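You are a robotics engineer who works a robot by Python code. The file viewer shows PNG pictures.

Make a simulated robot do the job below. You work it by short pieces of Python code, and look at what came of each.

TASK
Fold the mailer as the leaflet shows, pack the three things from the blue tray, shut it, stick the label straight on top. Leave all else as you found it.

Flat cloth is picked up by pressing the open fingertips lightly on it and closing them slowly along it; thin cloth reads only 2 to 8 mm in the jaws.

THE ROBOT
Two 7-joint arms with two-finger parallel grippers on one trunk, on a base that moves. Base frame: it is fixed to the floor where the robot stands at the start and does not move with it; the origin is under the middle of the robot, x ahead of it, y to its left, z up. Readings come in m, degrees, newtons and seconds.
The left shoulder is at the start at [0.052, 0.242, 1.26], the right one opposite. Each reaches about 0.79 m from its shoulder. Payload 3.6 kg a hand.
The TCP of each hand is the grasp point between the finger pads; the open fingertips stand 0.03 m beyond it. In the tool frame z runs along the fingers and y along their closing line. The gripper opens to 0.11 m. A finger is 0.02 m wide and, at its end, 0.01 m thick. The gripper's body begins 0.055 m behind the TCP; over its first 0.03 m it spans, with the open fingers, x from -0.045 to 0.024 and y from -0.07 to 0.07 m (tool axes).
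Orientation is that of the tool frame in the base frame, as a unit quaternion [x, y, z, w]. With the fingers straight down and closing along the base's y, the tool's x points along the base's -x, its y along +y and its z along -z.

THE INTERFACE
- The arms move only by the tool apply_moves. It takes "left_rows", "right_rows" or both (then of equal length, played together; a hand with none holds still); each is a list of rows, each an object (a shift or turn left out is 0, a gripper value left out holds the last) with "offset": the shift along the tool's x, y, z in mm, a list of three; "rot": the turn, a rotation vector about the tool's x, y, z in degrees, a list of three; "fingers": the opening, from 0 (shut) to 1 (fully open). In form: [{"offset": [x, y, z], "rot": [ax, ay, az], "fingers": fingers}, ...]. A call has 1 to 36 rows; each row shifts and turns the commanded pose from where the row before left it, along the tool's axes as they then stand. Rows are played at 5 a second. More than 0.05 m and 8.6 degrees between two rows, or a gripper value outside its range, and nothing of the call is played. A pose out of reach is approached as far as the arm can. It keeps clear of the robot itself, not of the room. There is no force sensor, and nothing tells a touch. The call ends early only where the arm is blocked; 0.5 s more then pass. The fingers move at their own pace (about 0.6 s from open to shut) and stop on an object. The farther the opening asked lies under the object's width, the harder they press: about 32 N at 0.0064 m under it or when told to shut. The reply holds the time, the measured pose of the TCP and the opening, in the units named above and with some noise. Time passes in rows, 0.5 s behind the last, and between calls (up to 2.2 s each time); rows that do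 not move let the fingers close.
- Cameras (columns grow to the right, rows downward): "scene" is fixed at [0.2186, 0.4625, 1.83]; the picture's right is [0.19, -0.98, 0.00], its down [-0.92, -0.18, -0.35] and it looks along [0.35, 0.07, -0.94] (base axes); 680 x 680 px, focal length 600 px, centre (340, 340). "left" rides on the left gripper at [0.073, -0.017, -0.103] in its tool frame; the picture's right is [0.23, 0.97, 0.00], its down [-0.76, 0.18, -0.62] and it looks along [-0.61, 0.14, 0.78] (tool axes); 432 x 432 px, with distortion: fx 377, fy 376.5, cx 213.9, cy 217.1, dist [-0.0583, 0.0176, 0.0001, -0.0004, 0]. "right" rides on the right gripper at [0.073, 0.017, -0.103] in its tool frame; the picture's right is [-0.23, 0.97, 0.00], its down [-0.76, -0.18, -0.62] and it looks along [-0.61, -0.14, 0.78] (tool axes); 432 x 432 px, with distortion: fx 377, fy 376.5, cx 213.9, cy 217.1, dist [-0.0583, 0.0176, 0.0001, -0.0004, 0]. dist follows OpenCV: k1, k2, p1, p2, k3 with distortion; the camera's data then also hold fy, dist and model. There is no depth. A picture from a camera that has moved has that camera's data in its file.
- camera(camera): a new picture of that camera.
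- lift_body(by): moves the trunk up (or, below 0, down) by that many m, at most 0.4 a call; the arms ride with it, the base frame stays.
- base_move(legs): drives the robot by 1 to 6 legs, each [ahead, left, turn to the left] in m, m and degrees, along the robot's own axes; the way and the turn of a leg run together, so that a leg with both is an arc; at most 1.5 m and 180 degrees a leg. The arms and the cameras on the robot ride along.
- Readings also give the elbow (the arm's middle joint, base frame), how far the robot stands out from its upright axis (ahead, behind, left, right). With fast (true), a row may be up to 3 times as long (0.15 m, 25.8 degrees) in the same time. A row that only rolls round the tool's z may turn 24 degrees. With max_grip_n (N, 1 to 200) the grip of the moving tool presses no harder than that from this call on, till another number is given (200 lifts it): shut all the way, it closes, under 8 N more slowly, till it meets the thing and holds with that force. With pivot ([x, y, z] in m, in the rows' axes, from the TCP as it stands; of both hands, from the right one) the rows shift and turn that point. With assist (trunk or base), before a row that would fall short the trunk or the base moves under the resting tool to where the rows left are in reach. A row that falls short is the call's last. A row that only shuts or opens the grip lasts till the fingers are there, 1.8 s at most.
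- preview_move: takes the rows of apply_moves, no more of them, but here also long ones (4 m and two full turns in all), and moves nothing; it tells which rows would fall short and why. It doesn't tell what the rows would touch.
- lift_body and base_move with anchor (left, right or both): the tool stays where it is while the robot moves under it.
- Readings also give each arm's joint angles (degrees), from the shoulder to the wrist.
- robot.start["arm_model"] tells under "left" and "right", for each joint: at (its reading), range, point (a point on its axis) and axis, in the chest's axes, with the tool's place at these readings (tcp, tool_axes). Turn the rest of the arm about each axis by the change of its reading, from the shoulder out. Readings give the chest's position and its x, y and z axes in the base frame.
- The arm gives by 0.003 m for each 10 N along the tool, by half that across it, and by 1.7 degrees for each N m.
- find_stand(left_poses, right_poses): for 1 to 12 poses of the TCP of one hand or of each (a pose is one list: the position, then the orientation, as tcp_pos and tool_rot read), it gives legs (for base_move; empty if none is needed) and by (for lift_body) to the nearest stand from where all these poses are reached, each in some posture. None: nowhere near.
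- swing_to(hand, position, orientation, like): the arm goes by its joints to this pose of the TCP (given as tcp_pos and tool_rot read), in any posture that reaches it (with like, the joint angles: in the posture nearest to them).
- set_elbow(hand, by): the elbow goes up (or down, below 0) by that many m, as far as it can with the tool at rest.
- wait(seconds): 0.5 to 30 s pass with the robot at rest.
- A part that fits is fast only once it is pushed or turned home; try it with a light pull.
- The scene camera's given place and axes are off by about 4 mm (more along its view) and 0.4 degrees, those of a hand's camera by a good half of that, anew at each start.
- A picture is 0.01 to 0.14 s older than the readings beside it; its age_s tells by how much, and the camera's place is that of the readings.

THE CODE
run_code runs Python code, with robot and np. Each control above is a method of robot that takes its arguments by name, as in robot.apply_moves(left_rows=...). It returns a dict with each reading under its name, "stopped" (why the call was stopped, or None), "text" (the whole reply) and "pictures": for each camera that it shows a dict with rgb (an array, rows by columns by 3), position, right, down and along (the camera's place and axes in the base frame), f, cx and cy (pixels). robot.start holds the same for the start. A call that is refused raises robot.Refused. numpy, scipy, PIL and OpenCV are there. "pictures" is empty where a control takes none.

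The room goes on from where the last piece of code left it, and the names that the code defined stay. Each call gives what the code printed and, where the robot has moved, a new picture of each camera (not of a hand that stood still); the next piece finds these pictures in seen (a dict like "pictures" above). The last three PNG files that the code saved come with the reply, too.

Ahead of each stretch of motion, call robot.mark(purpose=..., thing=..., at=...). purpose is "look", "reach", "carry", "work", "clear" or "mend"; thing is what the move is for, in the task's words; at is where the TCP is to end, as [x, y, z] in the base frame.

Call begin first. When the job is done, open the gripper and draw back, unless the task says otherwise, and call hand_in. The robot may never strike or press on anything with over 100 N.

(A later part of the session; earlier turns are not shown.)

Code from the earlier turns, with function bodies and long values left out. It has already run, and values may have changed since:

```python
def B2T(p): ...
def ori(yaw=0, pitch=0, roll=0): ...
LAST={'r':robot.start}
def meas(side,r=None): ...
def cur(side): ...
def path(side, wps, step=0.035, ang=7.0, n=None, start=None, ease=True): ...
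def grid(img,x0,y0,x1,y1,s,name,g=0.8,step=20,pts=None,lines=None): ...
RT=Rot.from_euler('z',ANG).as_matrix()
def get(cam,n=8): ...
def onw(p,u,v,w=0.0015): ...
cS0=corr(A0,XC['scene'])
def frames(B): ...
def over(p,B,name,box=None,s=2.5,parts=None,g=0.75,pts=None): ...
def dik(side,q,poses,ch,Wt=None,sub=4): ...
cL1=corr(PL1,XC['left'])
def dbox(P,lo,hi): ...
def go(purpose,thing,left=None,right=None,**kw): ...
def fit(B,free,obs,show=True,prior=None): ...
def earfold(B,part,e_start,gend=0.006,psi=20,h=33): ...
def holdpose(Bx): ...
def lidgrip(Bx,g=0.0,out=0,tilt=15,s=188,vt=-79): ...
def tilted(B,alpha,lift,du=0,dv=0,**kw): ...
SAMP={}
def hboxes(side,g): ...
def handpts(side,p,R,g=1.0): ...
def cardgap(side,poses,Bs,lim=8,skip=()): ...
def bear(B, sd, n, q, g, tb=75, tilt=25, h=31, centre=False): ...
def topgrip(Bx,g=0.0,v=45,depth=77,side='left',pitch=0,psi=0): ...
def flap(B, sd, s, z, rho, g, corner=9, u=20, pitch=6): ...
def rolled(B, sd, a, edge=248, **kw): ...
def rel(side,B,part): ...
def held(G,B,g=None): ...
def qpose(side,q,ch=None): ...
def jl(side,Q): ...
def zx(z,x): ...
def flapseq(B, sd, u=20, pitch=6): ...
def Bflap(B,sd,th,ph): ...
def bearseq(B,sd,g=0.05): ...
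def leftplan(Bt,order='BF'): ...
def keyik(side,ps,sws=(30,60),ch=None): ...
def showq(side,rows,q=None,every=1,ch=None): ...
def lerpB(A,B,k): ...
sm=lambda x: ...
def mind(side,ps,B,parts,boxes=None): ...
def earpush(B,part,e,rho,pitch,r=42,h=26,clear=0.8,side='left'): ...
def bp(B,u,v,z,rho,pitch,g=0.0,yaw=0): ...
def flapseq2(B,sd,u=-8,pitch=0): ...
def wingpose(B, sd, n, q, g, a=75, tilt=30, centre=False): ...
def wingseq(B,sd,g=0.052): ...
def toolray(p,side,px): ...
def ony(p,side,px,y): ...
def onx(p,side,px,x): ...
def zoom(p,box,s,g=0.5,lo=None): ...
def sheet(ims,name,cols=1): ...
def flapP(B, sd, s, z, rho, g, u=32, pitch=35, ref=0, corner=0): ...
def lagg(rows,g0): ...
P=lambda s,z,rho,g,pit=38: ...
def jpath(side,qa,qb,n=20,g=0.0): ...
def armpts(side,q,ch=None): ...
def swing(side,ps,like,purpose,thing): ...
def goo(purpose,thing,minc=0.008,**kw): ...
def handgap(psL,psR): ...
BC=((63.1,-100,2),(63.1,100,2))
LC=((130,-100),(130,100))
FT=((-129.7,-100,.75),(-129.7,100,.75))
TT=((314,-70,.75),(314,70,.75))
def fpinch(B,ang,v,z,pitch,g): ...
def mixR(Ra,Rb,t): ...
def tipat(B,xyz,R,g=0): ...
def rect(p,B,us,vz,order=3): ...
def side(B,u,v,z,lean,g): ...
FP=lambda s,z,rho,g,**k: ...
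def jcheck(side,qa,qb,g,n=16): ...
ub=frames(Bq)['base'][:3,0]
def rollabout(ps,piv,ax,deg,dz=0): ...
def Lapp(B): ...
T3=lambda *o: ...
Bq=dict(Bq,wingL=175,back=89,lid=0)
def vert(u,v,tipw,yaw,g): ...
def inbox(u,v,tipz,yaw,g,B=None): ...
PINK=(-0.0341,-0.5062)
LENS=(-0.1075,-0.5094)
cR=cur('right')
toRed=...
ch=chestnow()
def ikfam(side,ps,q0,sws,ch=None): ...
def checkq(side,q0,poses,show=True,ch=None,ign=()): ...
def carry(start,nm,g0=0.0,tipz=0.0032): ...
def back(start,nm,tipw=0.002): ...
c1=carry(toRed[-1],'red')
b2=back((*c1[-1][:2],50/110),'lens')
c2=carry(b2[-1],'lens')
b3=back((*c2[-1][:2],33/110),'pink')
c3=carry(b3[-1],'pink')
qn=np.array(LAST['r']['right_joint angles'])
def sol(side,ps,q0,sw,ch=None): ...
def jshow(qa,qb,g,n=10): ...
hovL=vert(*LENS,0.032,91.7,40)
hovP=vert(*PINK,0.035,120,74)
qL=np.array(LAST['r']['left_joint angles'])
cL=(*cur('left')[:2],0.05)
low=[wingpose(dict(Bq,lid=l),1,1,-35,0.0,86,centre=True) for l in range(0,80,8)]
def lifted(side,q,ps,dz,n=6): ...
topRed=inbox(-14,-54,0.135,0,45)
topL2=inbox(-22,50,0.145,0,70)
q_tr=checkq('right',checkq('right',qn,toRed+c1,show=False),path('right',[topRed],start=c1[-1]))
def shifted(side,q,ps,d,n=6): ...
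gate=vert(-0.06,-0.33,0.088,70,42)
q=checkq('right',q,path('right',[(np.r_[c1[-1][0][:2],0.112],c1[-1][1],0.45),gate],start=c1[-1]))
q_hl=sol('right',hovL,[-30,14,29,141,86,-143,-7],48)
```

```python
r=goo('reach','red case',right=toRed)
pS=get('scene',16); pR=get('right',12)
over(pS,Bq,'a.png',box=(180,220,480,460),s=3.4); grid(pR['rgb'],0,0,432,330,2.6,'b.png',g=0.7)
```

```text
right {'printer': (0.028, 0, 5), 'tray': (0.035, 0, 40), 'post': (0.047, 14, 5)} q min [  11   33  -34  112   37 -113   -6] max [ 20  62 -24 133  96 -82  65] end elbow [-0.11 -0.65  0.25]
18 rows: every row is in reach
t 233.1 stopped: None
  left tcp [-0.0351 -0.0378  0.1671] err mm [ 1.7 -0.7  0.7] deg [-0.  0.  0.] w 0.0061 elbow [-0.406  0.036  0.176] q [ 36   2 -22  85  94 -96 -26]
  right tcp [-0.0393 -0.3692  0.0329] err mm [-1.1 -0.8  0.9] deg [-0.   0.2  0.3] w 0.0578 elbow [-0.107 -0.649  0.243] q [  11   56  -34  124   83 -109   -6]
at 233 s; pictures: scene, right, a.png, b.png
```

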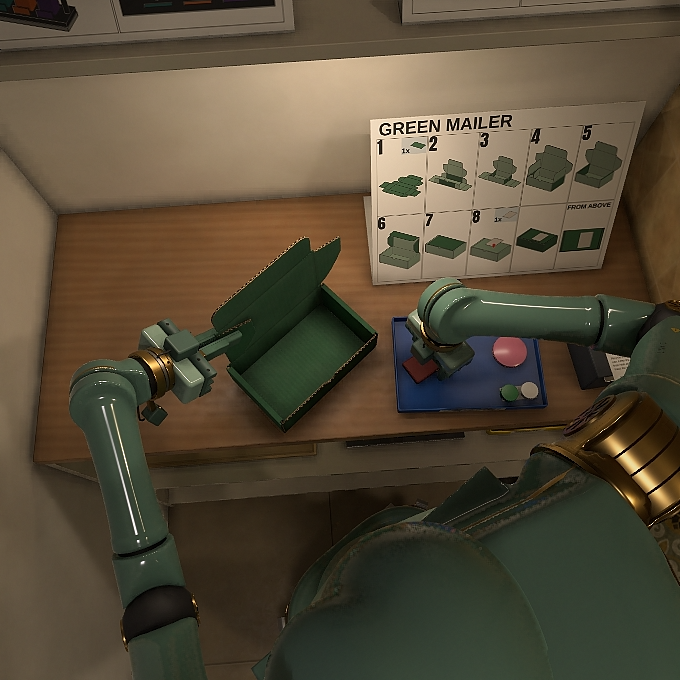

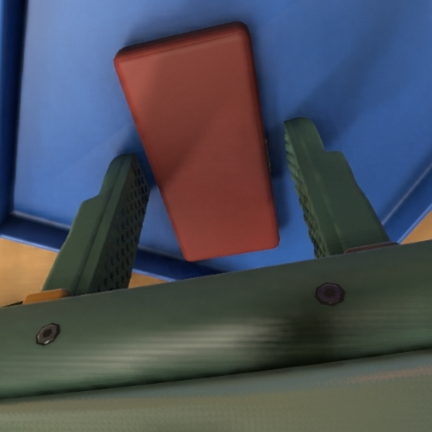

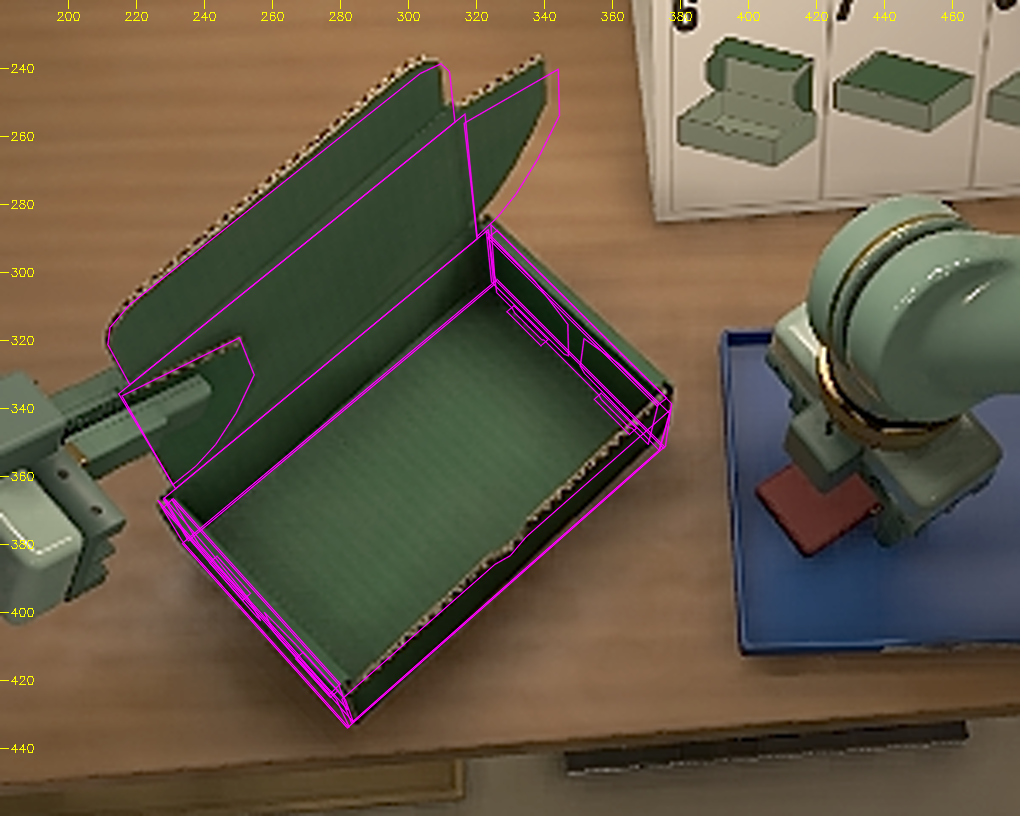

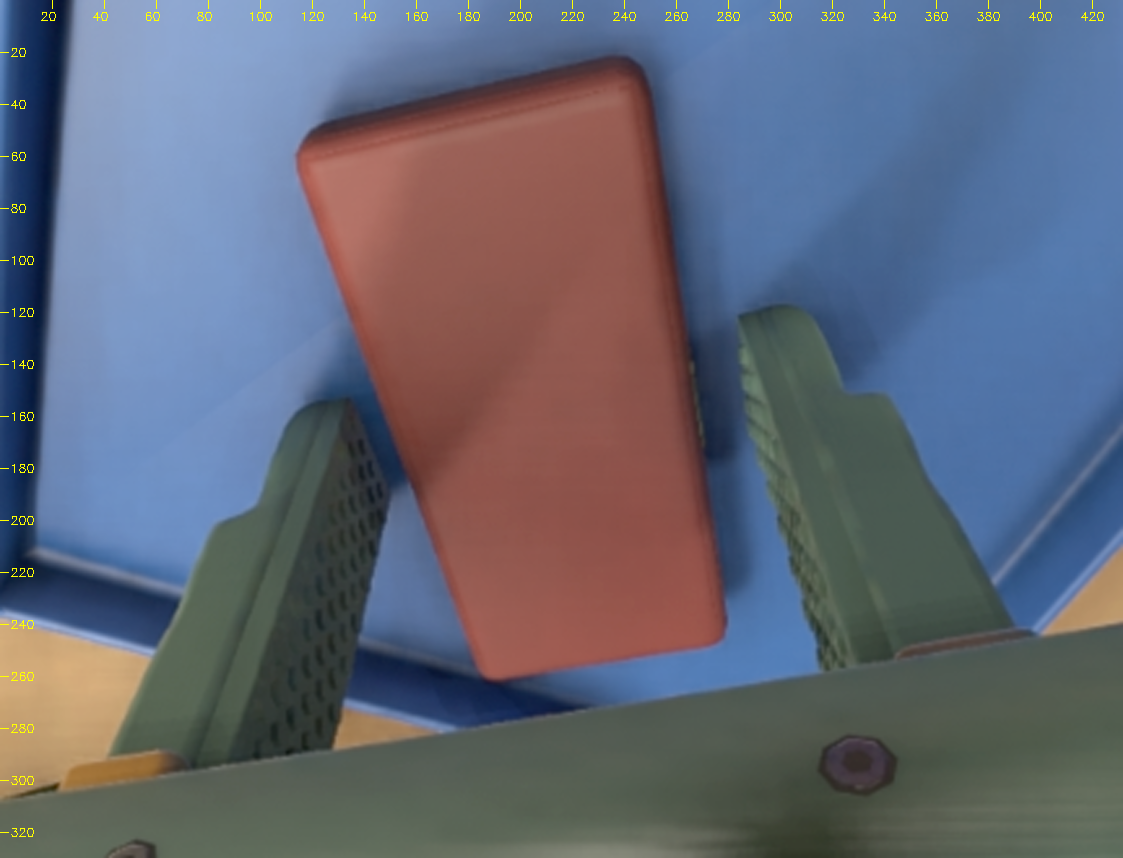

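```python
grid(pS['rgb'],205,225,390,440,5,'a.png',g=0.5,step=10)
```

```text
at 233 s; pictures: a.png
```

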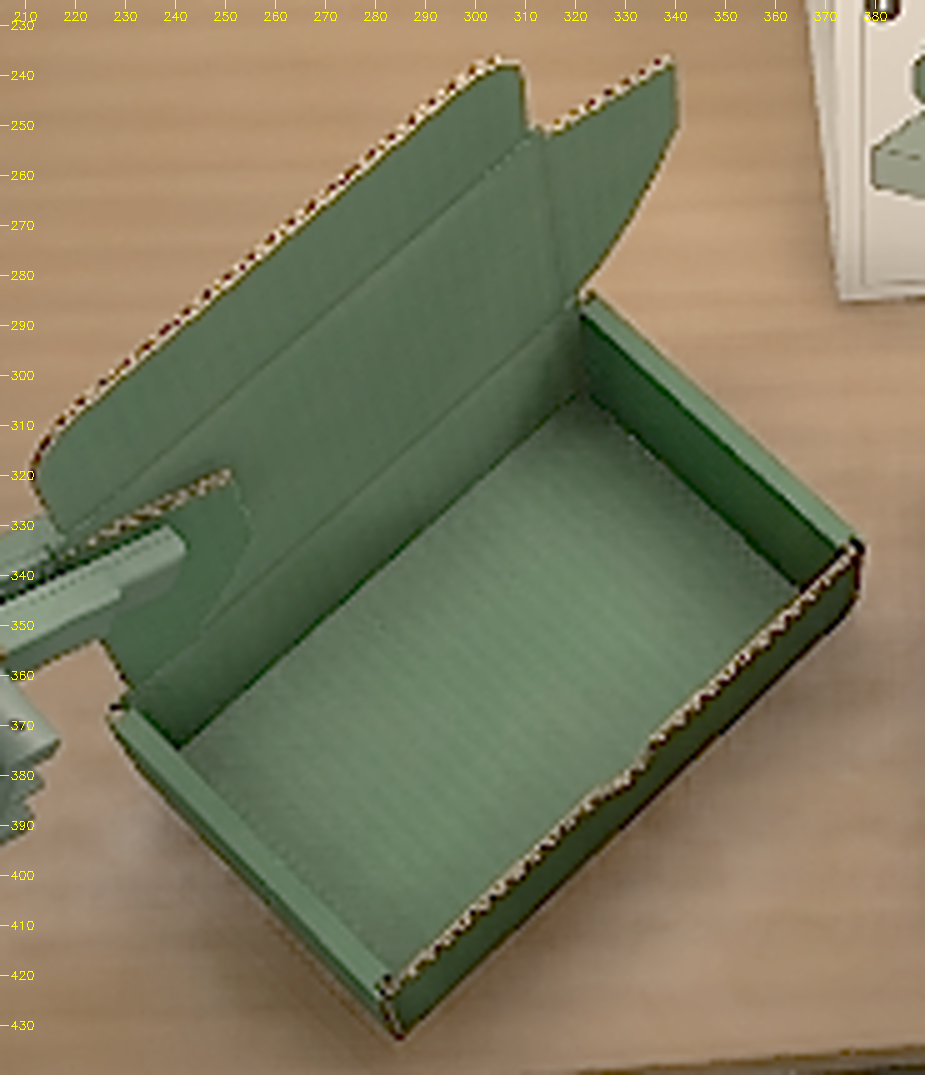

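```python
FB=((-65.5,-100,0),(-65.5,100,0)); RB_=((-55,-99.7,2),(55,-99.7,2)); LB_=((-55,109,0),(55,109,0))
obs=[(pS,'base',BC,(245,371.3)),(pS,'base',BC,(318,305.3)),(pS,'base',FB,(290,428.5)),(pS,'base',FB,(368,354.5)),(pS,'base',RB_,(330,310.5)),(pS,'base',RB_,(360,338.3)),(pS,'base',LB_,(240,387)),(pS,'base',LB_,(275,423)),
(pS,'front',FT,(290,415)),(pS,'front',FT,(365,345.5)),(pS,'wingR',(228,-154,0.75),(339,237)),(pS,'tuck',TT,(225,302)),(pS,'tuck',TT,(290,247.5)),(pS,'lid',LC,(270,329.5)),(pS,'lid',LC,(300,303.5)),(pS,'wingL',(228,154,0.75),(250.5,319.5))]
B19=fit(Bq,['u','v','yaw','back','front','lid','wingL'],obs)
Bq=B19; Fi=np.linalg.inv(frames(Bq)['base'])
c=cur('right'); c1=carry(c,'red',tipz=0.003)
cardgap('right',[(*x[:2],46/110) for x in c1],Bq,lim=9,skip=('base',))
def sweep(rows,dims,ref,B):
    # least gap between the held thing (half sizes along tool x,y; bottom at the fingertips) and the card
    m=(9,); F=frames(B)
    for i,ps in enumerate(rows):
        for k,S_ in SAMP.items():
            if k=='base': continue
            d=dbox(((S_@F[k].T)[:,:3]/1000-ps[0])@ps[1],[-dims[0],-dims[1],0.018],[dims[0],dims[1],0.032]).min()
            if d<m[0]: m=(round(float(d),4),i,k)
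    return m
fine=lambda rows,st:[(a_[0]+(b_[0]-a_[0])*t,mixR(a_[1],b_[1],t)) for a_,b_ in zip([st]+rows[:-1],rows) for t in (0.33,0.66,1)]
print(sweep(fine(c1,c),(0.047,0.021),None,Bq))
```

```text
{'u': -25.92, 'v': -150.38, 'yaw': 40.33, 'back': 88.58, 'front': 89.54, 'lid': 0.35, 'wingL': 173.23} res [-0.3  0.1  0.2  0.   0.4  0.5  0.2  0.3  0.5 -0.5  1.  -0.7  0.2 -0.3  0.2 -0.3  0.2 -0.1]
   right ('F-', 'spR') [(14, 8.1), (15, 8.1)]
   right ('F-', 'innR') [(14, 8.1), (15, 8.1)]
(0.0161, 40, 'front')
at 233 s; pictures: none, as the robot has not moved
```

```python
r=goo('reach','red case',right=[(c[0],c[1],0.0)],max_grip_n=15)
if 0.038<r['right_width']<0.047:
    r=goo('carry','red case',right=c1)
    pS=get('scene',12); pR=get('right',8)
    over(pR,Bq,'b.png',s=2.4)
```

```text
right {'tray': (0.057, 0, 12), 'post': (0.057, 0, 5)} q min [  11   56  -34  123   83 -109   -6] max [  11   56  -34  123   83 -109   -6] end elbow [-0.11 -0.65  0.24]
1 rows: every row is in reach
t 234.3 stopped: None
  left tcp [-0.0351 -0.0377  0.1671] err mm [ 1.7 -0.6  0.7] deg [-0.  0.  0.] w 0.0061 elbow [-0.406  0.036  0.176] q [ 36   2 -22  86  94 -96 -26]
  right tcp [-0.0389 -0.369   0.0328] err mm [-0.7 -0.6  0.8] deg [0.1 0.1 0.2] w 0.0446 elbow [-0.106 -0.646  0.246] q [  11   56  -34  124   83 -109   -6]
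right {'post': (0.054, 1, 5)} q min [  13   29  -54   94   86 -131   -4] max [  51   60  -34  130  106 -111   94] end elbow [-0.06 -0.47  0.21]
16 rows: every row is in reach
t 237.9 stopped: None
  left tcp [-0.035  -0.0377  0.1671] err mm [ 1.8 -0.6  0.7] deg [-0.   0.1  0.1] w 0.0061 elbow [-0.407  0.036  0.174] q [ 36   1 -21  85  94 -97 -26]
  right tcp [ 0.0095 -0.191   0.0324] err mm [ 0.5  0.6 -0.6] deg [ 0.2  0.  -0.1] w 0.0445 elbow [-0.06  -0.474  0.212] q [  42   30  -52   94   86 -118   80]
at 238 s; pictures: scene, right, b.png
```

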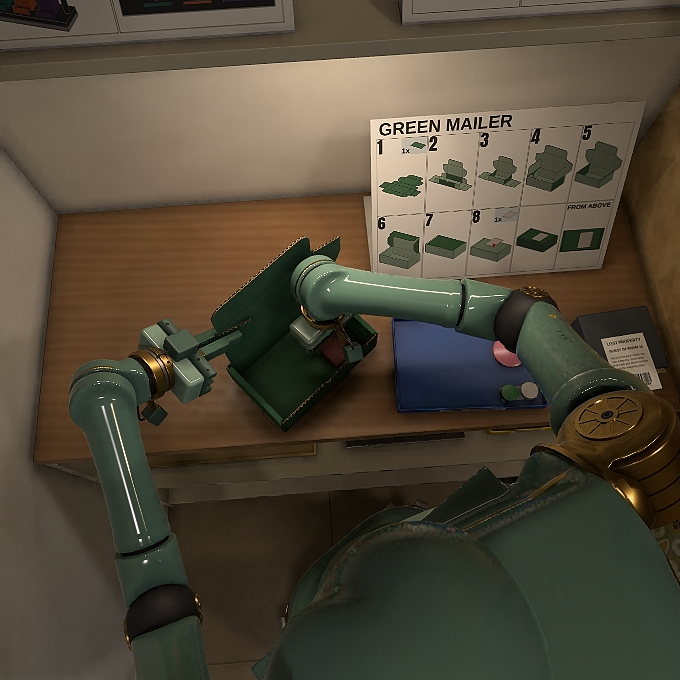

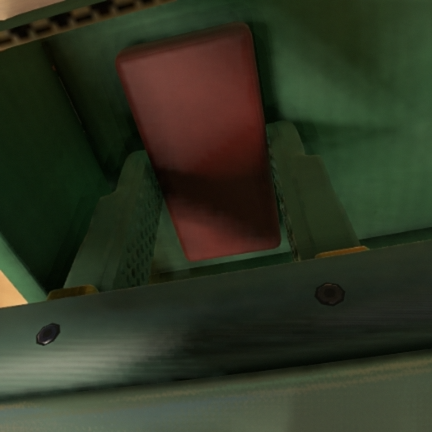

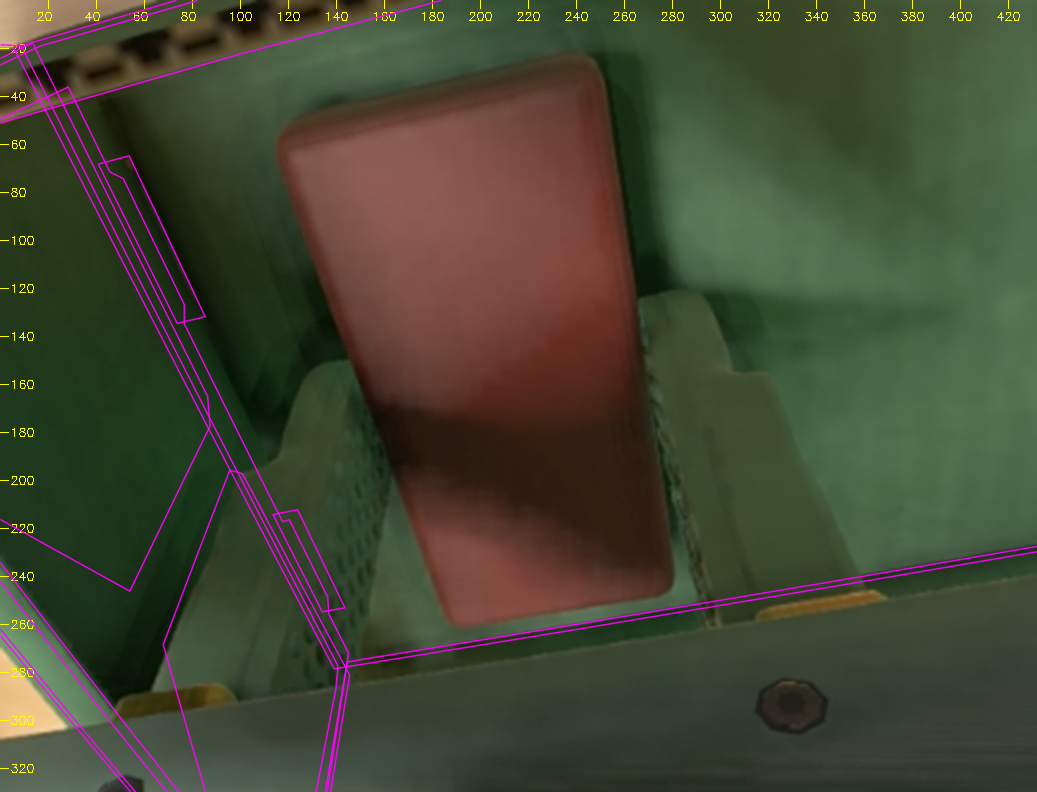

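```python
c=cur('right'); gate=vert(-0.062,-0.335,0.086,70,34)
rows=[(c[0],c[1],51/110)]+path('right',[(c[0]+[0,0,0.04],c[1],51/110),(c[0]+np.r_[-0.012*ub[:2],0.082],c[1],45/110),gate],start=(c[0],c[1],51/110),step=0.04)
cardgap('right',rows,Bq,lim=7,skip=('base',))
r=goo('clear','red case',right=rows)
hovL=vert(*LENS,0.028,91.7,34); qa=np.array(r['right_joint angles']); q_hl=sol('right',hovL,[-30,14,29,141,86,-143,-7],48); J=jshow(qa,q_hl,34/110)
```

```text
right ('F-', 'spR') [(0, 5.6), (1, 5.6)]
   right ('F-', 'innR') [(0, 5.6), (1, 5.6)]
right {} q min [  30   30  -55   94   86 -131   68] max [  51   59  -44  135  106 -118   96] end elbow [-0.06 -0.62  0.27]
9 rows: every row is in reach
t 240.7 stopped: None
  left tcp [-0.0351 -0.0377  0.167 ] err mm [ 1.7 -0.6  0.6] deg [-0.2  0.2 -0.1] w 0.0061 elbow [-0.406  0.033  0.171] q [ 36   1 -21  85  94 -97 -26]
  right tcp [-0.0611 -0.3351  0.1166] err mm [ 0.9 -0.1  0.6] deg [0.  0.  0.2] w 0.0345 elbow [-0.066 -0.622  0.27 ] q [  30   58  -43  134  103 -125   68]
{'printer': (0.042, 8, 5)}
  tip(box u,v,z,tilt): [(-145, -118, 88, 1), (-142, -104, 87, 4), (-141, -96, 85, 7), (-142, -93, 82, 9), (-146, -97, 77, 11), (-154, -106, 71, 12), (-167, -122, 62, 12), (-187, -142, 53, 11), (-214, -166, 43, 9), (-250, -193, 34, 5), (-295, -221, 29, 1)]
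at 241 s; pictures: scene, right
```

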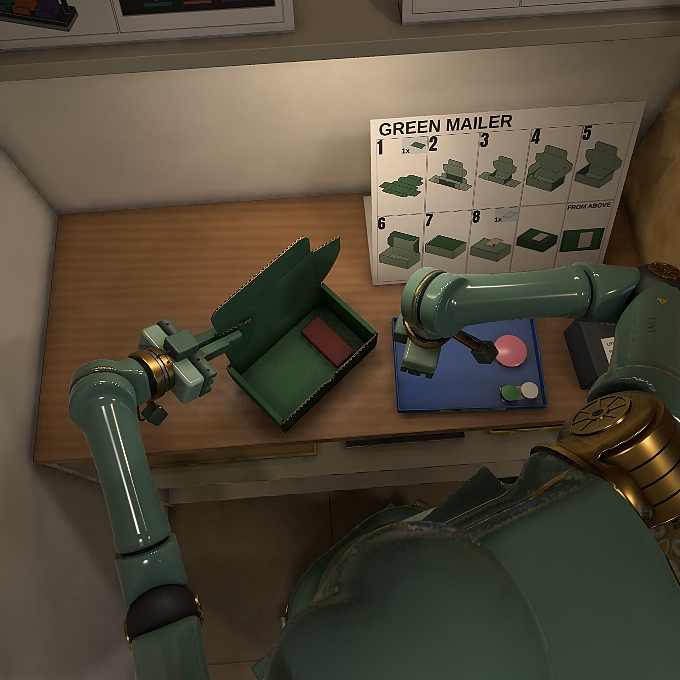

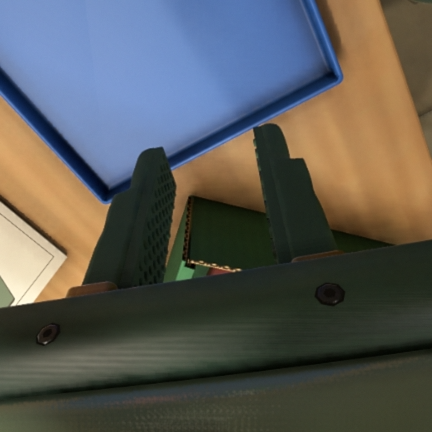

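```python
r=swing('right',hovL,q_hl,'reach','lens case')
pR=get('right',20); pRl=pR; pS=get('scene',12)
grid(pR['rgb'],90,0,350,230,4.6,'a.png',g=0.75,step=10)
```

```text
t 243.2 stopped: None
  left tcp [-0.0352 -0.0377  0.167 ] err mm [ 1.6 -0.6  0.6] deg [-0.1  0.  -0.1] w 0.0061 elbow [-0.404  0.036  0.174] q [ 36   1 -21  86  94 -97 -26]
  right tcp [-0.1088 -0.5099  0.0588] err mm [-1.3 -0.5  0.8] deg [-0.1  0.1  0.2] w 0.0345 elbow [-0.341 -0.677  0.2  ] q [ -36   25   26  141   84 -131   -5]
clock: 243.2
left_tcp_pos: [0.4925, 0.7035, 0.9984]
left_tool_rot: [0.268, 0.823, -0.158, 0.475]
left_width: 0.0061
left_joint angles: [35.9, 1.3, -21.4, 85.5, 93.9, -96.8, -26.1]
left_elbow: [0.1177, 0.6757, 1.0051]
right_tcp_pos: [0.548, 0.2288, 0.8902]
right_tool_rot: [0.806, -0.592, 0.0, 0.001]
at 243 s; pictures: scene, right, a.png
```

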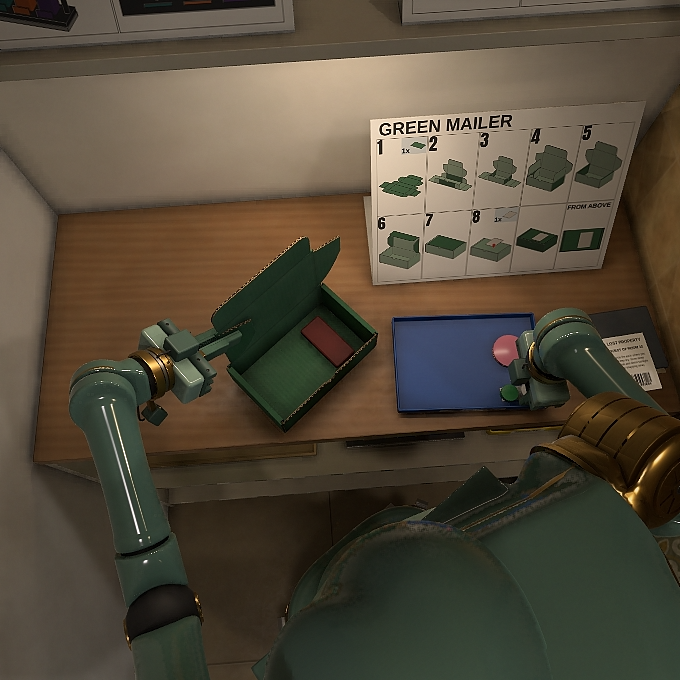

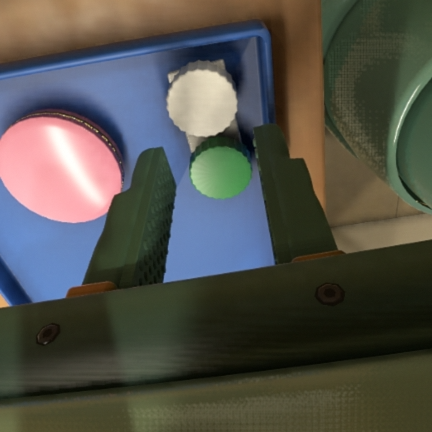

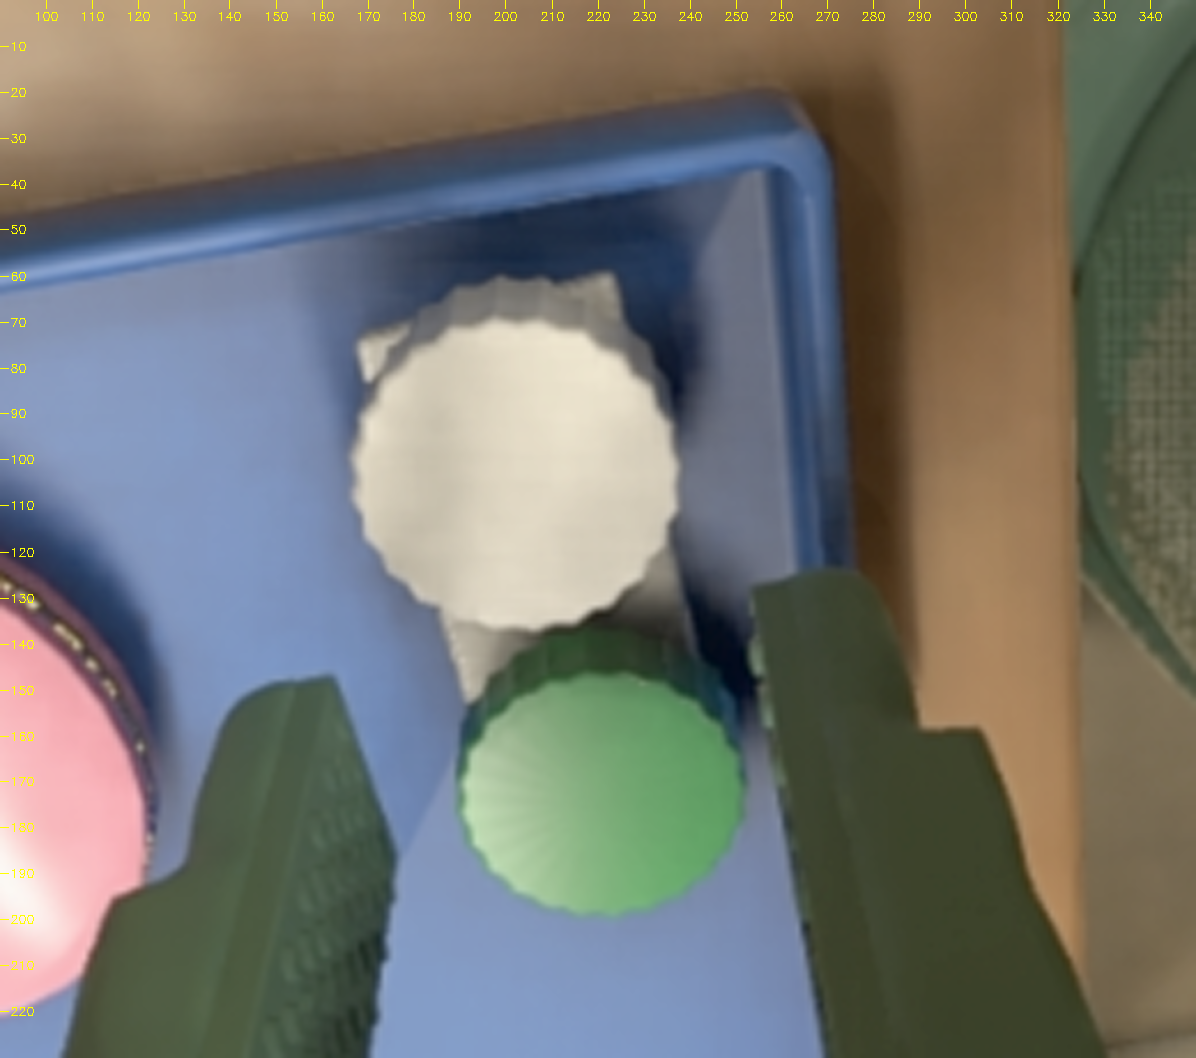

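```python
pm,Rm_=meas('right'); pmT=B2T(pm)
print('white',T3((cS0,529.7,390.2),(pR,202.3,103.3)),'green',T3((cS0,509.8,392.4),(pR,221,172.7)),T3((cL1,408.8,75.5),(pR,221,172.7)))
def tl(px,w):
    X=onw(pR,*px,w); return ((RT@(X-pmT))@Rm_*1000).round(1)
for nm,px,w in (('white R',(237.5,102),.0125),('white L',(167,103),.0125),('white top',(200,69.7),.0125),('white bot',(204,137),.0125),('green R',(252,172),.0125),('green L',(190.3,174),.0125),('green top',(219,146.3),.0125),('green bot',(222,199.3),.0125),
  ('rim in',(263,50),.0135),('rim in',(268.5,120),.0135),('rim out',(271,50),.0135),('rim out',(276,120),.0135),('floor',(257,50),.001),('floor',(263,120),.001),('plate',(241,138),.003),('plate',(192,152),.003)): print(nm,tl(px,w))
for nm,px in (('front in',(253.5,127.5)),('front out',(278,124.5)),('front out2',(284,136)),('rear in',(162,147)),('rear in2',(176.5,186)),('rear out',(141,150))):
    o,d=toolray(pR,'right',px); print(nm,(o+d*(30-o[2])/d[2]).round(1),(o+d*(10-o[0])/d[0]).round(1))
```

```text
white (array([-0.1078, -0.526 ,  0.0119]), array([0.0006, 0.0006])) green (array([-0.109 , -0.4919,  0.0121]), array([0.0006, 0.0006])) (array([-0.1097, -0.4931,  0.0146]), array([0.0004, 0.0004]))
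white R [13.7 14.2 46.3]
white L [ 19.8 -13.8  46.3]
white top [29.7  2.6 46.3]
white bot [ 1.6 -2.9 46.3]
green R [-20.6  14.2  46.3]
green L [-15.1 -13.6  46.2]
green top [-4.3  2.4 46.3]
green bot [-32.5  -2.5  46.2]
rim in [31.7 27.3 45.4]
rim in [ 3.5 25.3 45.3]
rim out [31.  30.2 45.4]
rim out [ 2.8 28.3 45.3]
floor [28.7 25.7 57.9]
floor [-1.8 23.4 57.8]
plate [-7.3 12.1 55.8]
plate [ -9.2 -11.7  55.8]
front in [ 9.  18.6 30. ] [10.  18.6 27.9]
front out [ 8.1 27.8 30. ] [10.  27.5 26.2]
front out2 [ 2.9 29.4 30. ] [10.  28.3 16.6]
rear in [  9.  -17.6  30. ] [ 10. -17.  28.]
rear in2 [ -9.9 -17.3  30. ] [10.  -8.7 -1.7]
rear out [  9.7 -26.   30. ] [ 10.  -25.8  29.3]
at 243 s; pictures: none, as the robot has not moved
```

```python
c=cur('right'); Rt=c[1]; tgt=pmT+Rt@np.array([-0.0009,-0.0044,0]); tgt[2]=0.0458
hov2=(tgt,Rt,34/110)
r=goo('reach','lens case',right=[((c[0]+tgt)/2+Rt@np.array([0,-0.001,0]),Rt,34/110),hov2])
pR=get('right',20); pm,Rm_=meas('right'); pmT=B2T(pm)
grid(pR['rgb'],140,30,320,220,5.6,'a.png',g=0.75,step=10)
```

```text
right {} q min [ -35   24   25  139   81 -130   -8] max [ -35   25   25  140   83 -129   -6] end elbow [-0.34 -0.67  0.19]
2 rows: every row is in reach
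t 243.8 stopped: None
  left tcp [-0.0352 -0.0378  0.167 ] err mm [ 1.6 -0.7  0.6] deg [-0.1  0.  -0.1] w 0.0061 elbow [-0.405  0.034  0.173] q [ 36   1 -21  85  94 -97 -26]
  right tcp [-0.1056 -0.5095  0.0454] err mm [-1.2 -0.6 -0.4] deg [-0.1  0.2  0.2] w 0.0345 elbow [-0.341 -0.667  0.196] q [ -35   23   25  138   80 -129   -8]
at 244 s; pictures: scene, right, a.png
```

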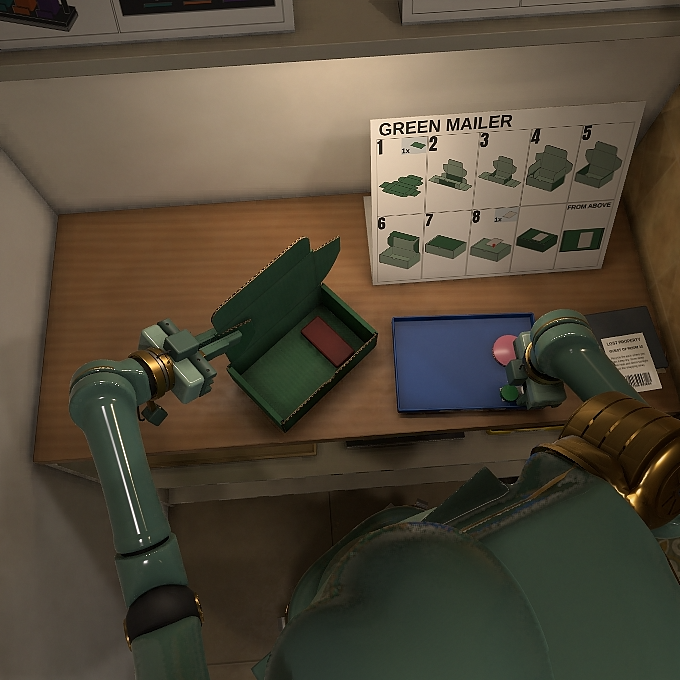

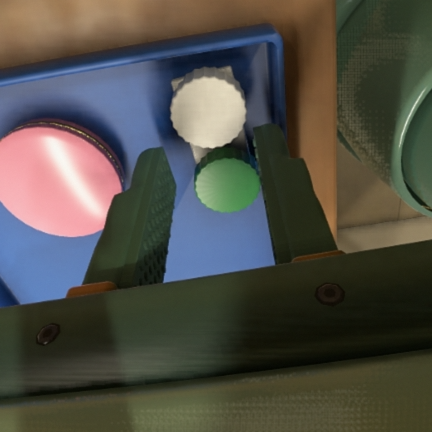

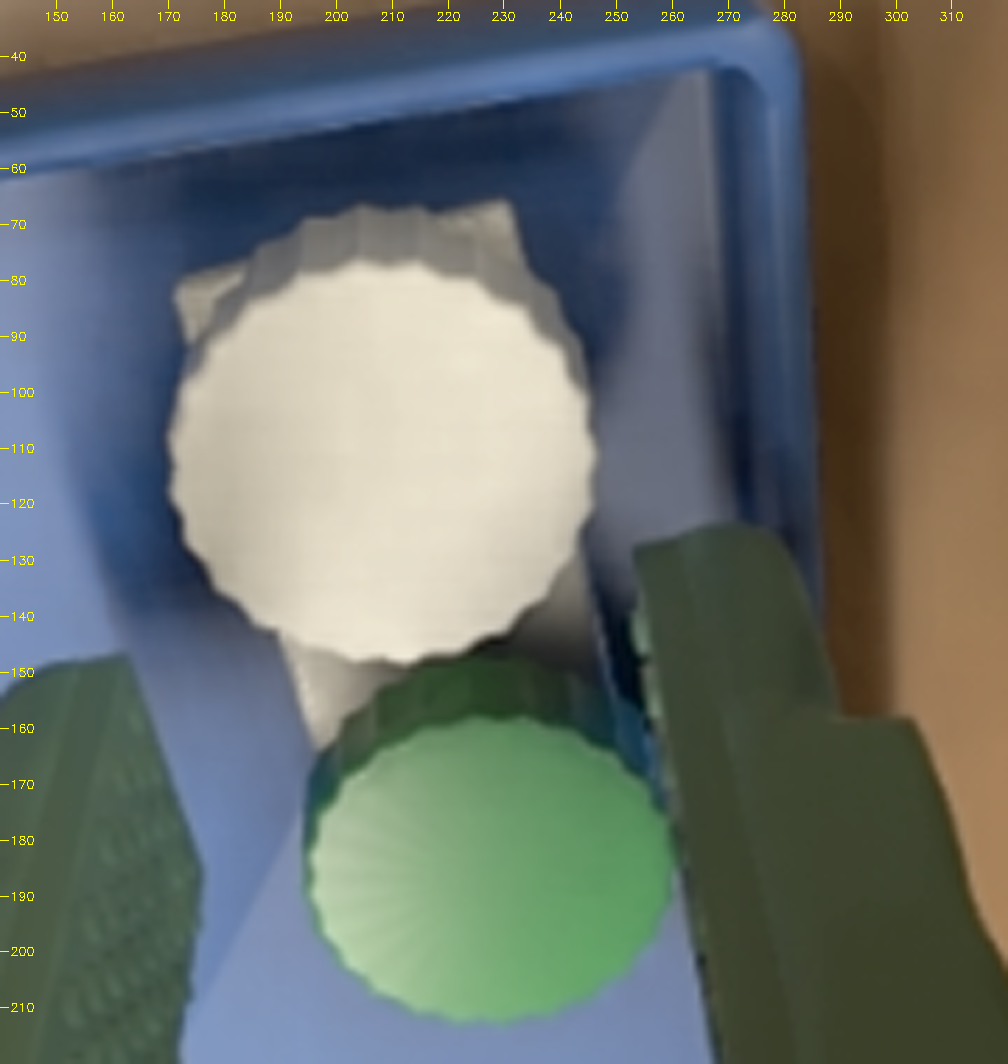

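```python
for nm,px,w in (('white R',(246.3,111),.0125),('white L',(170,112),.0125),('white top',(206,76.5),.0125),('white bot',(211,148.5),.0125),('green R',(260.5,185),.0125),('green L',(195.5,187),.0125),('green top',(226,158),.0125),('green bot',(228,213),.0125),
  ('rim in',(275,60),.0135),('rim in',(278,115),.0135),('rim out',(283.7,60),.0135),('rim out',(286.5,130),.0135),('floor',(267.5,60),.001),('floor',(271,115),.001),('plate',(247,140),.003),('plate',(193,153),.003)): print(nm,tl(px,w))
print('rim h',T3((pR,271.5,41.7),(pRl,259,35.7)),T3((pR,271.5,41.7),(cL1,320.5,69)))
```

```text
white R [13.5 16.3 33. ]
white L [ 19.6 -11.8  32.9]
white top [29.5  4.7 33. ]
white bot [ 1.1 -0.3 32.9]
green R [-20.9  16.3  32.9]
green L [-15.5 -11.2  32.8]
green top [-4.6  4.6 32.9]
green bot [-32.7  -0.5  32.8]
rim in [30.  29.3 32. ]
rim in [ 9.7 27.6 32. ]
rim out [29.3 32.2 32.1]
rim out [ 2.8 30.1 32. ]
floor [26.7 27.6 44.5]
floor [ 4.5 25.7 44.5]
plate [-3.4 14.1 42.4]
plate [-4.2 -9.7 42.3]
rim h (array([-0.1339, -0.5471,  0.0128]), array([0.0007, 0.0007])) (array([-0.1333, -0.547 ,  0.0151]), array([0.0001, 0.0001]))
at 244 s; pictures: none, as the robot has not moved
```

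```python
t2=tgt+Rt@np.array([-0.0006,-0.0023,0])
rows=[(t2+[0,0,dz],Rt,34/110) for dz in (0,-0.003,-0.008,-0.0128)]
r=goo('reach','lens case',right=rows)
pR=get('right',12); grid(pR['rgb'],100,30,340,260,4.4,'a.png',g=0.75,step=10)
```

```text
right {'printer': (0.055, 3, 40), 'tray': (0.058, 3, 12)} q min [ -34   22   24  136   77 -129  -12] max [ -34   24   25  138   81 -127   -8] end elbow [-0.35 -0.66  0.19]
4 rows: every row is in reach
t 245.0 stopped: None
  left tcp [-0.0358 -0.0362  0.1667] err mm [1.  0.9 0.3] deg [-0.2 -0.   0.2] w 0.0061 elbow [-0.405  0.034  0.173] q [ 36   1 -21  85  94 -96 -26]
  right tcp [-0.1022 -0.5085  0.0431] err mm [-0.1 -0.3 10.1] deg [0.5 0.4 0.2] w 0.0346 elbow [-0.342 -0.665  0.194] q [ -34   24   24  137   80 -129   -9]
at 245 s; pictures: scene, right, a.png
```

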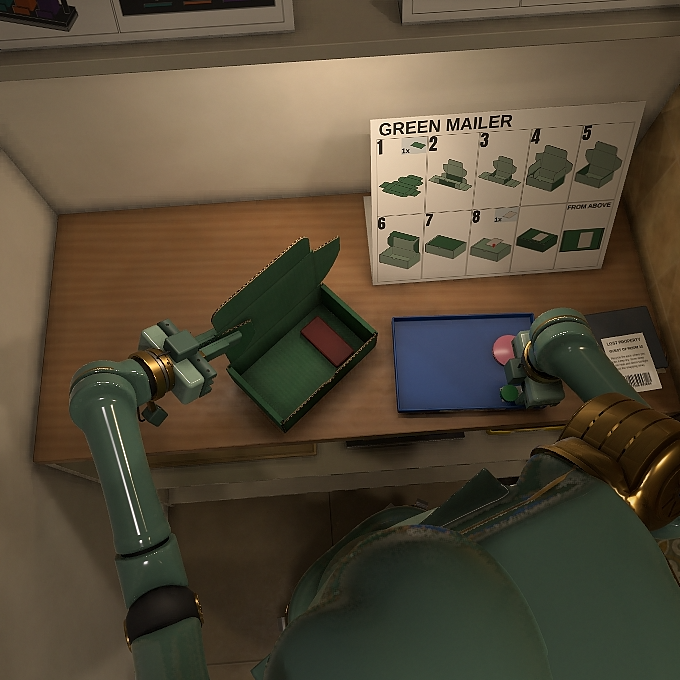

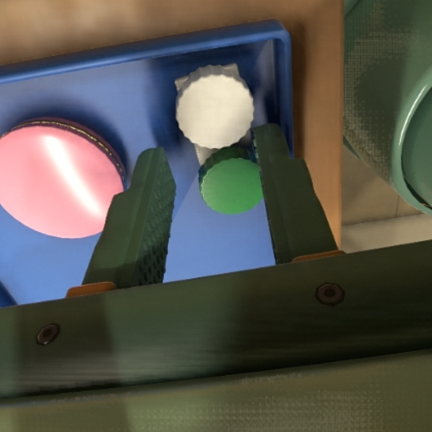

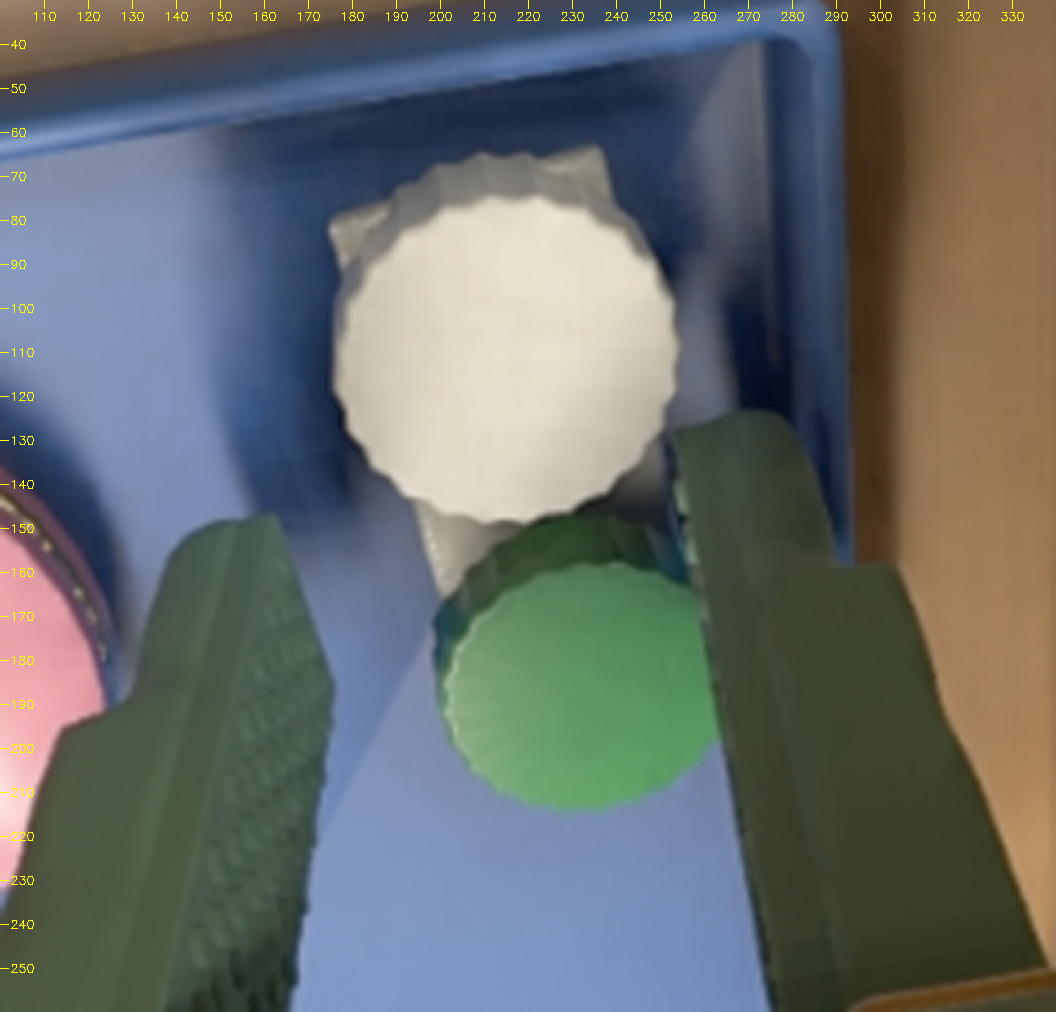

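```python
pm,Rm_=meas('right'); pmT=B2T(pm)
for nm,px,w in (('white R',(254,110),.0125),('white L',(177.5,112),.0125),('white top',(214,74.5),.0125),('white bot',(218,149),.0125),('green L',(201.5,187),.0125),('green top',(234,157.5),.0125),('green bot',(233,213.7),.0125),
  ('rim in',(284,60),.0135),('rim in',(286,115),.0135),('rim out',(291.5,60),.0135),('rim out',(293.7,150),.0135),('floor',(274.5,60),.001),('floor',(277,112),.001)): print(nm,tl(px,w))
```

```text
white R [14.6 20.7 30.6]
white L [20.2 -6.8 30.4]
white top [30.5  9.3 30.4]
white bot [ 1.8  4.3 30.6]
green L [-14.1  -6.4  30.7]
green top [-3.3  9.7 30.7]
green bot [-31.3   3.7  30.9]
rim in [30.3 33.5 29.5]
rim in [10.5 31.9 29.7]
rim out [29.8 35.9 29.6]
rim out [-4.8 33.2 29.8]
floor [27.2 31.5 42.1]
floor [ 6.7 29.8 42.2]
at 245 s; pictures: none, as the robot has not moved
```

```python
t3=t2+Rt@np.array([-0.0012,0.0017,0])
rows=[(t2+[0,0,-0.004],Rt,34/110),(t2+[0,0,0.0015],Rt,34/110),(t3+[0,0,0.001],Rt,34/110),(t3+[0,0,-0.003],Rt,34/110),(t3+[0,0,-0.0065],Rt,34/110)]
r=goo('mend','lens case',right=rows)
pR=get('right',12); grid(pR['rgb'],100,30,340,260,4.4,'a.png',g=0.75,step=10)
```

```text
right {} q min [ -35   23   24  137   78 -129  -10] max [ -34   24   25  138   81 -128   -8] end elbow [-0.34 -0.66  0.19]
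5 rows: every row is in reach
t 246.5 stopped: None
  left tcp [-0.0355 -0.0361  0.1667] err mm [1.2 1.  0.3] deg [-0.1  0.  -0.1] w 0.0061 elbow [-0.405  0.032  0.173] q [ 36   1 -21  85  94 -97 -26]
  right tcp [-0.1052 -0.5061  0.0439] err mm [-1.3  1.   4.6] deg [0.1 0.1 0.2] w 0.0345 elbow [-0.343 -0.664  0.192] q [ -34   23   24  138   80 -129   -8]
at 247 s; pictures: scene, a.png
```

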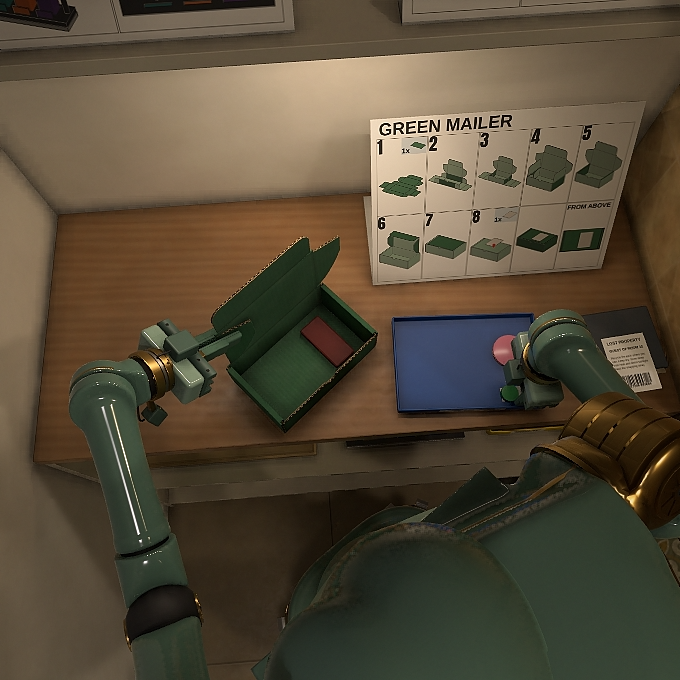

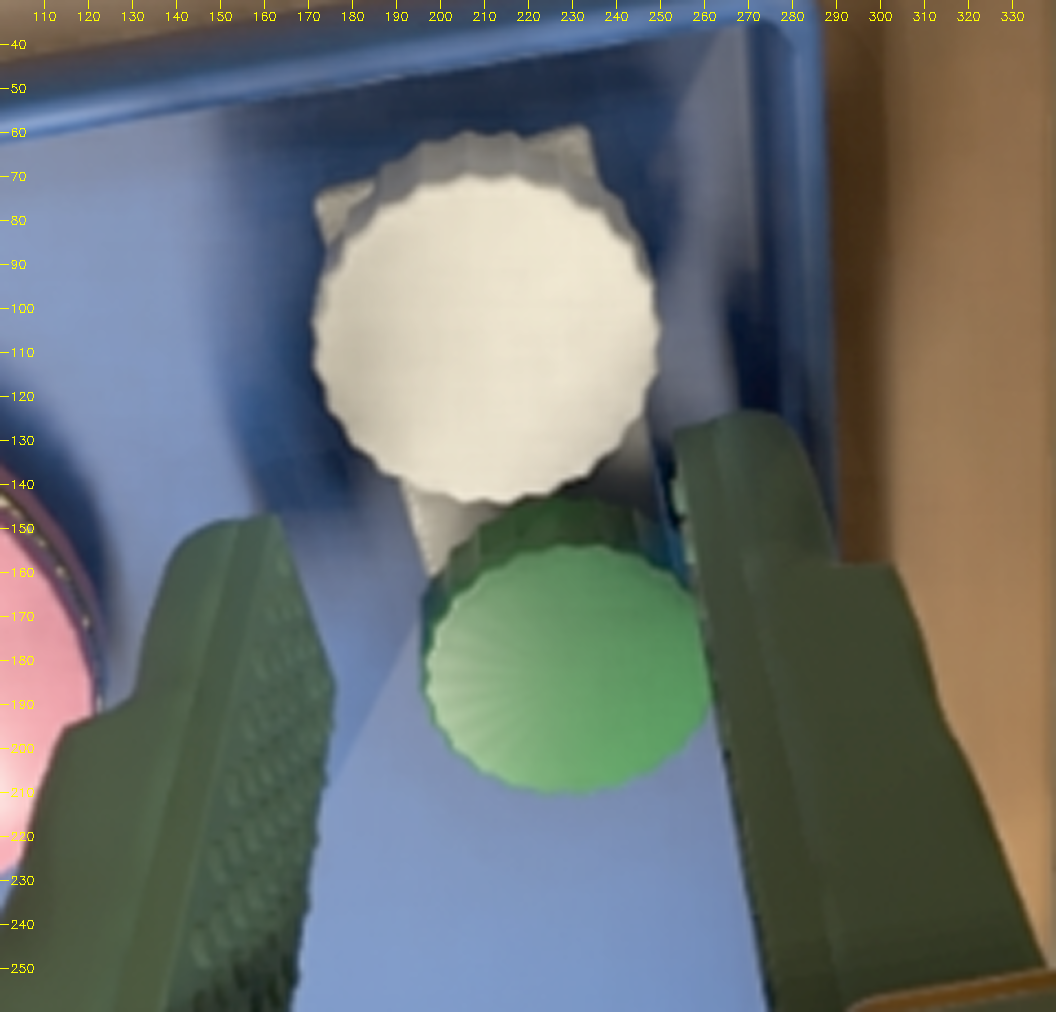

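```python
G0=(onw(pR,229.5,154,0.0125)+onw(pR,229,210.5,0.0125))/2; print(G0, onw(pR,271.5,100,0.001))
Rg=ori(87.7,0,0); ex_,ey_=Rg[:,0],Rg[:,1]; G0=np.array([-0.1088,G0[1],0])
def cp(cx,cy,w,g=36): return (G0+ex_*(cx-10)/1000+ey_*(cy-g/2)/1000+[0,0,w+0.03],Rg,g/110)
up_=(t3+[0,0,0.002],Rt,34/110); a_=cp(-13.5,9,0.0175,34)
rows=[up_,((up_[0]+a_[0])/2,mixR(Rt,Rg,0.5),34/110),a_,cp(-13.5,9,0.012,34),cp(-13.5,9,0.0065,34)]
r=goo('mend','lens case',right=rows)
z=B2T(np.array(r['right_tcp_pos']))[2]
if z<0.0395:
    rows=[cp(*x,34) for x in ((-12,6,0.004),(-10.3,3,0.003),(-8.5,0.5,0.003),(-7.5,5.5,0.003),(2,8,0.003),(12.5,8,0.0025))]
    r=goo('reach','lens case',right=rows)
pR=get('right',12); grid(pR['rgb'],100,0,340,260,4,'a.png',g=0.75,step=10)
```

```text
[-0.1106 -0.4912  0.0125] [-0.1329 -0.5195  0.001 ]
right {} q min [ -34   24   15  137   78 -136   -7] max [ -28   25   24  139   82 -130    7] end elbow [-0.32 -0.65  0.18]
5 rows: every row is in reach
t 248.0 stopped: None
  left tcp [-0.0354 -0.036   0.1667] err mm [1.4 1.1 0.3] deg [-0.2  0.1  0.1] w 0.0061 elbow [-0.407  0.033  0.174] q [ 36   1 -21  85  94 -97 -26]
  right tcp [-0.1003 -0.4693  0.0371] err mm [-0.4 -1.3  0.6] deg [-0.1  0.1  0. ] w 0.0345 elbow [-0.323 -0.645  0.177] q [ -28   24   15  137   78 -133    4]
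right {'printer': (0.055, 5, 40), 'tray': (0.057, 5, 12)} q min [ -32   23   15  135   77 -132   -4] max [ -27   24   20  136   78 -128    2] end elbow [-0.34 -0.66  0.19]
6 rows: every row is in reach
t 249.6 stopped: None
  left tcp [-0.0354 -0.036   0.1667] err mm [1.4 1.1 0.3] deg [-0.2  0.1  0.1] w 0.0061 elbow [-0.404  0.033  0.175] q [ 36   1 -21  85  94 -97 -26]
  right tcp [-0.1007 -0.4938  0.0331] err mm [-0.8  0.3  0.6] deg [0.1 0.1 0. ] w 0.0345 elbow [-0.335 -0.657  0.185] q [ -32   23   20  136   77 -129   -4]
at 250 s; pictures: scene, right, a.png
```

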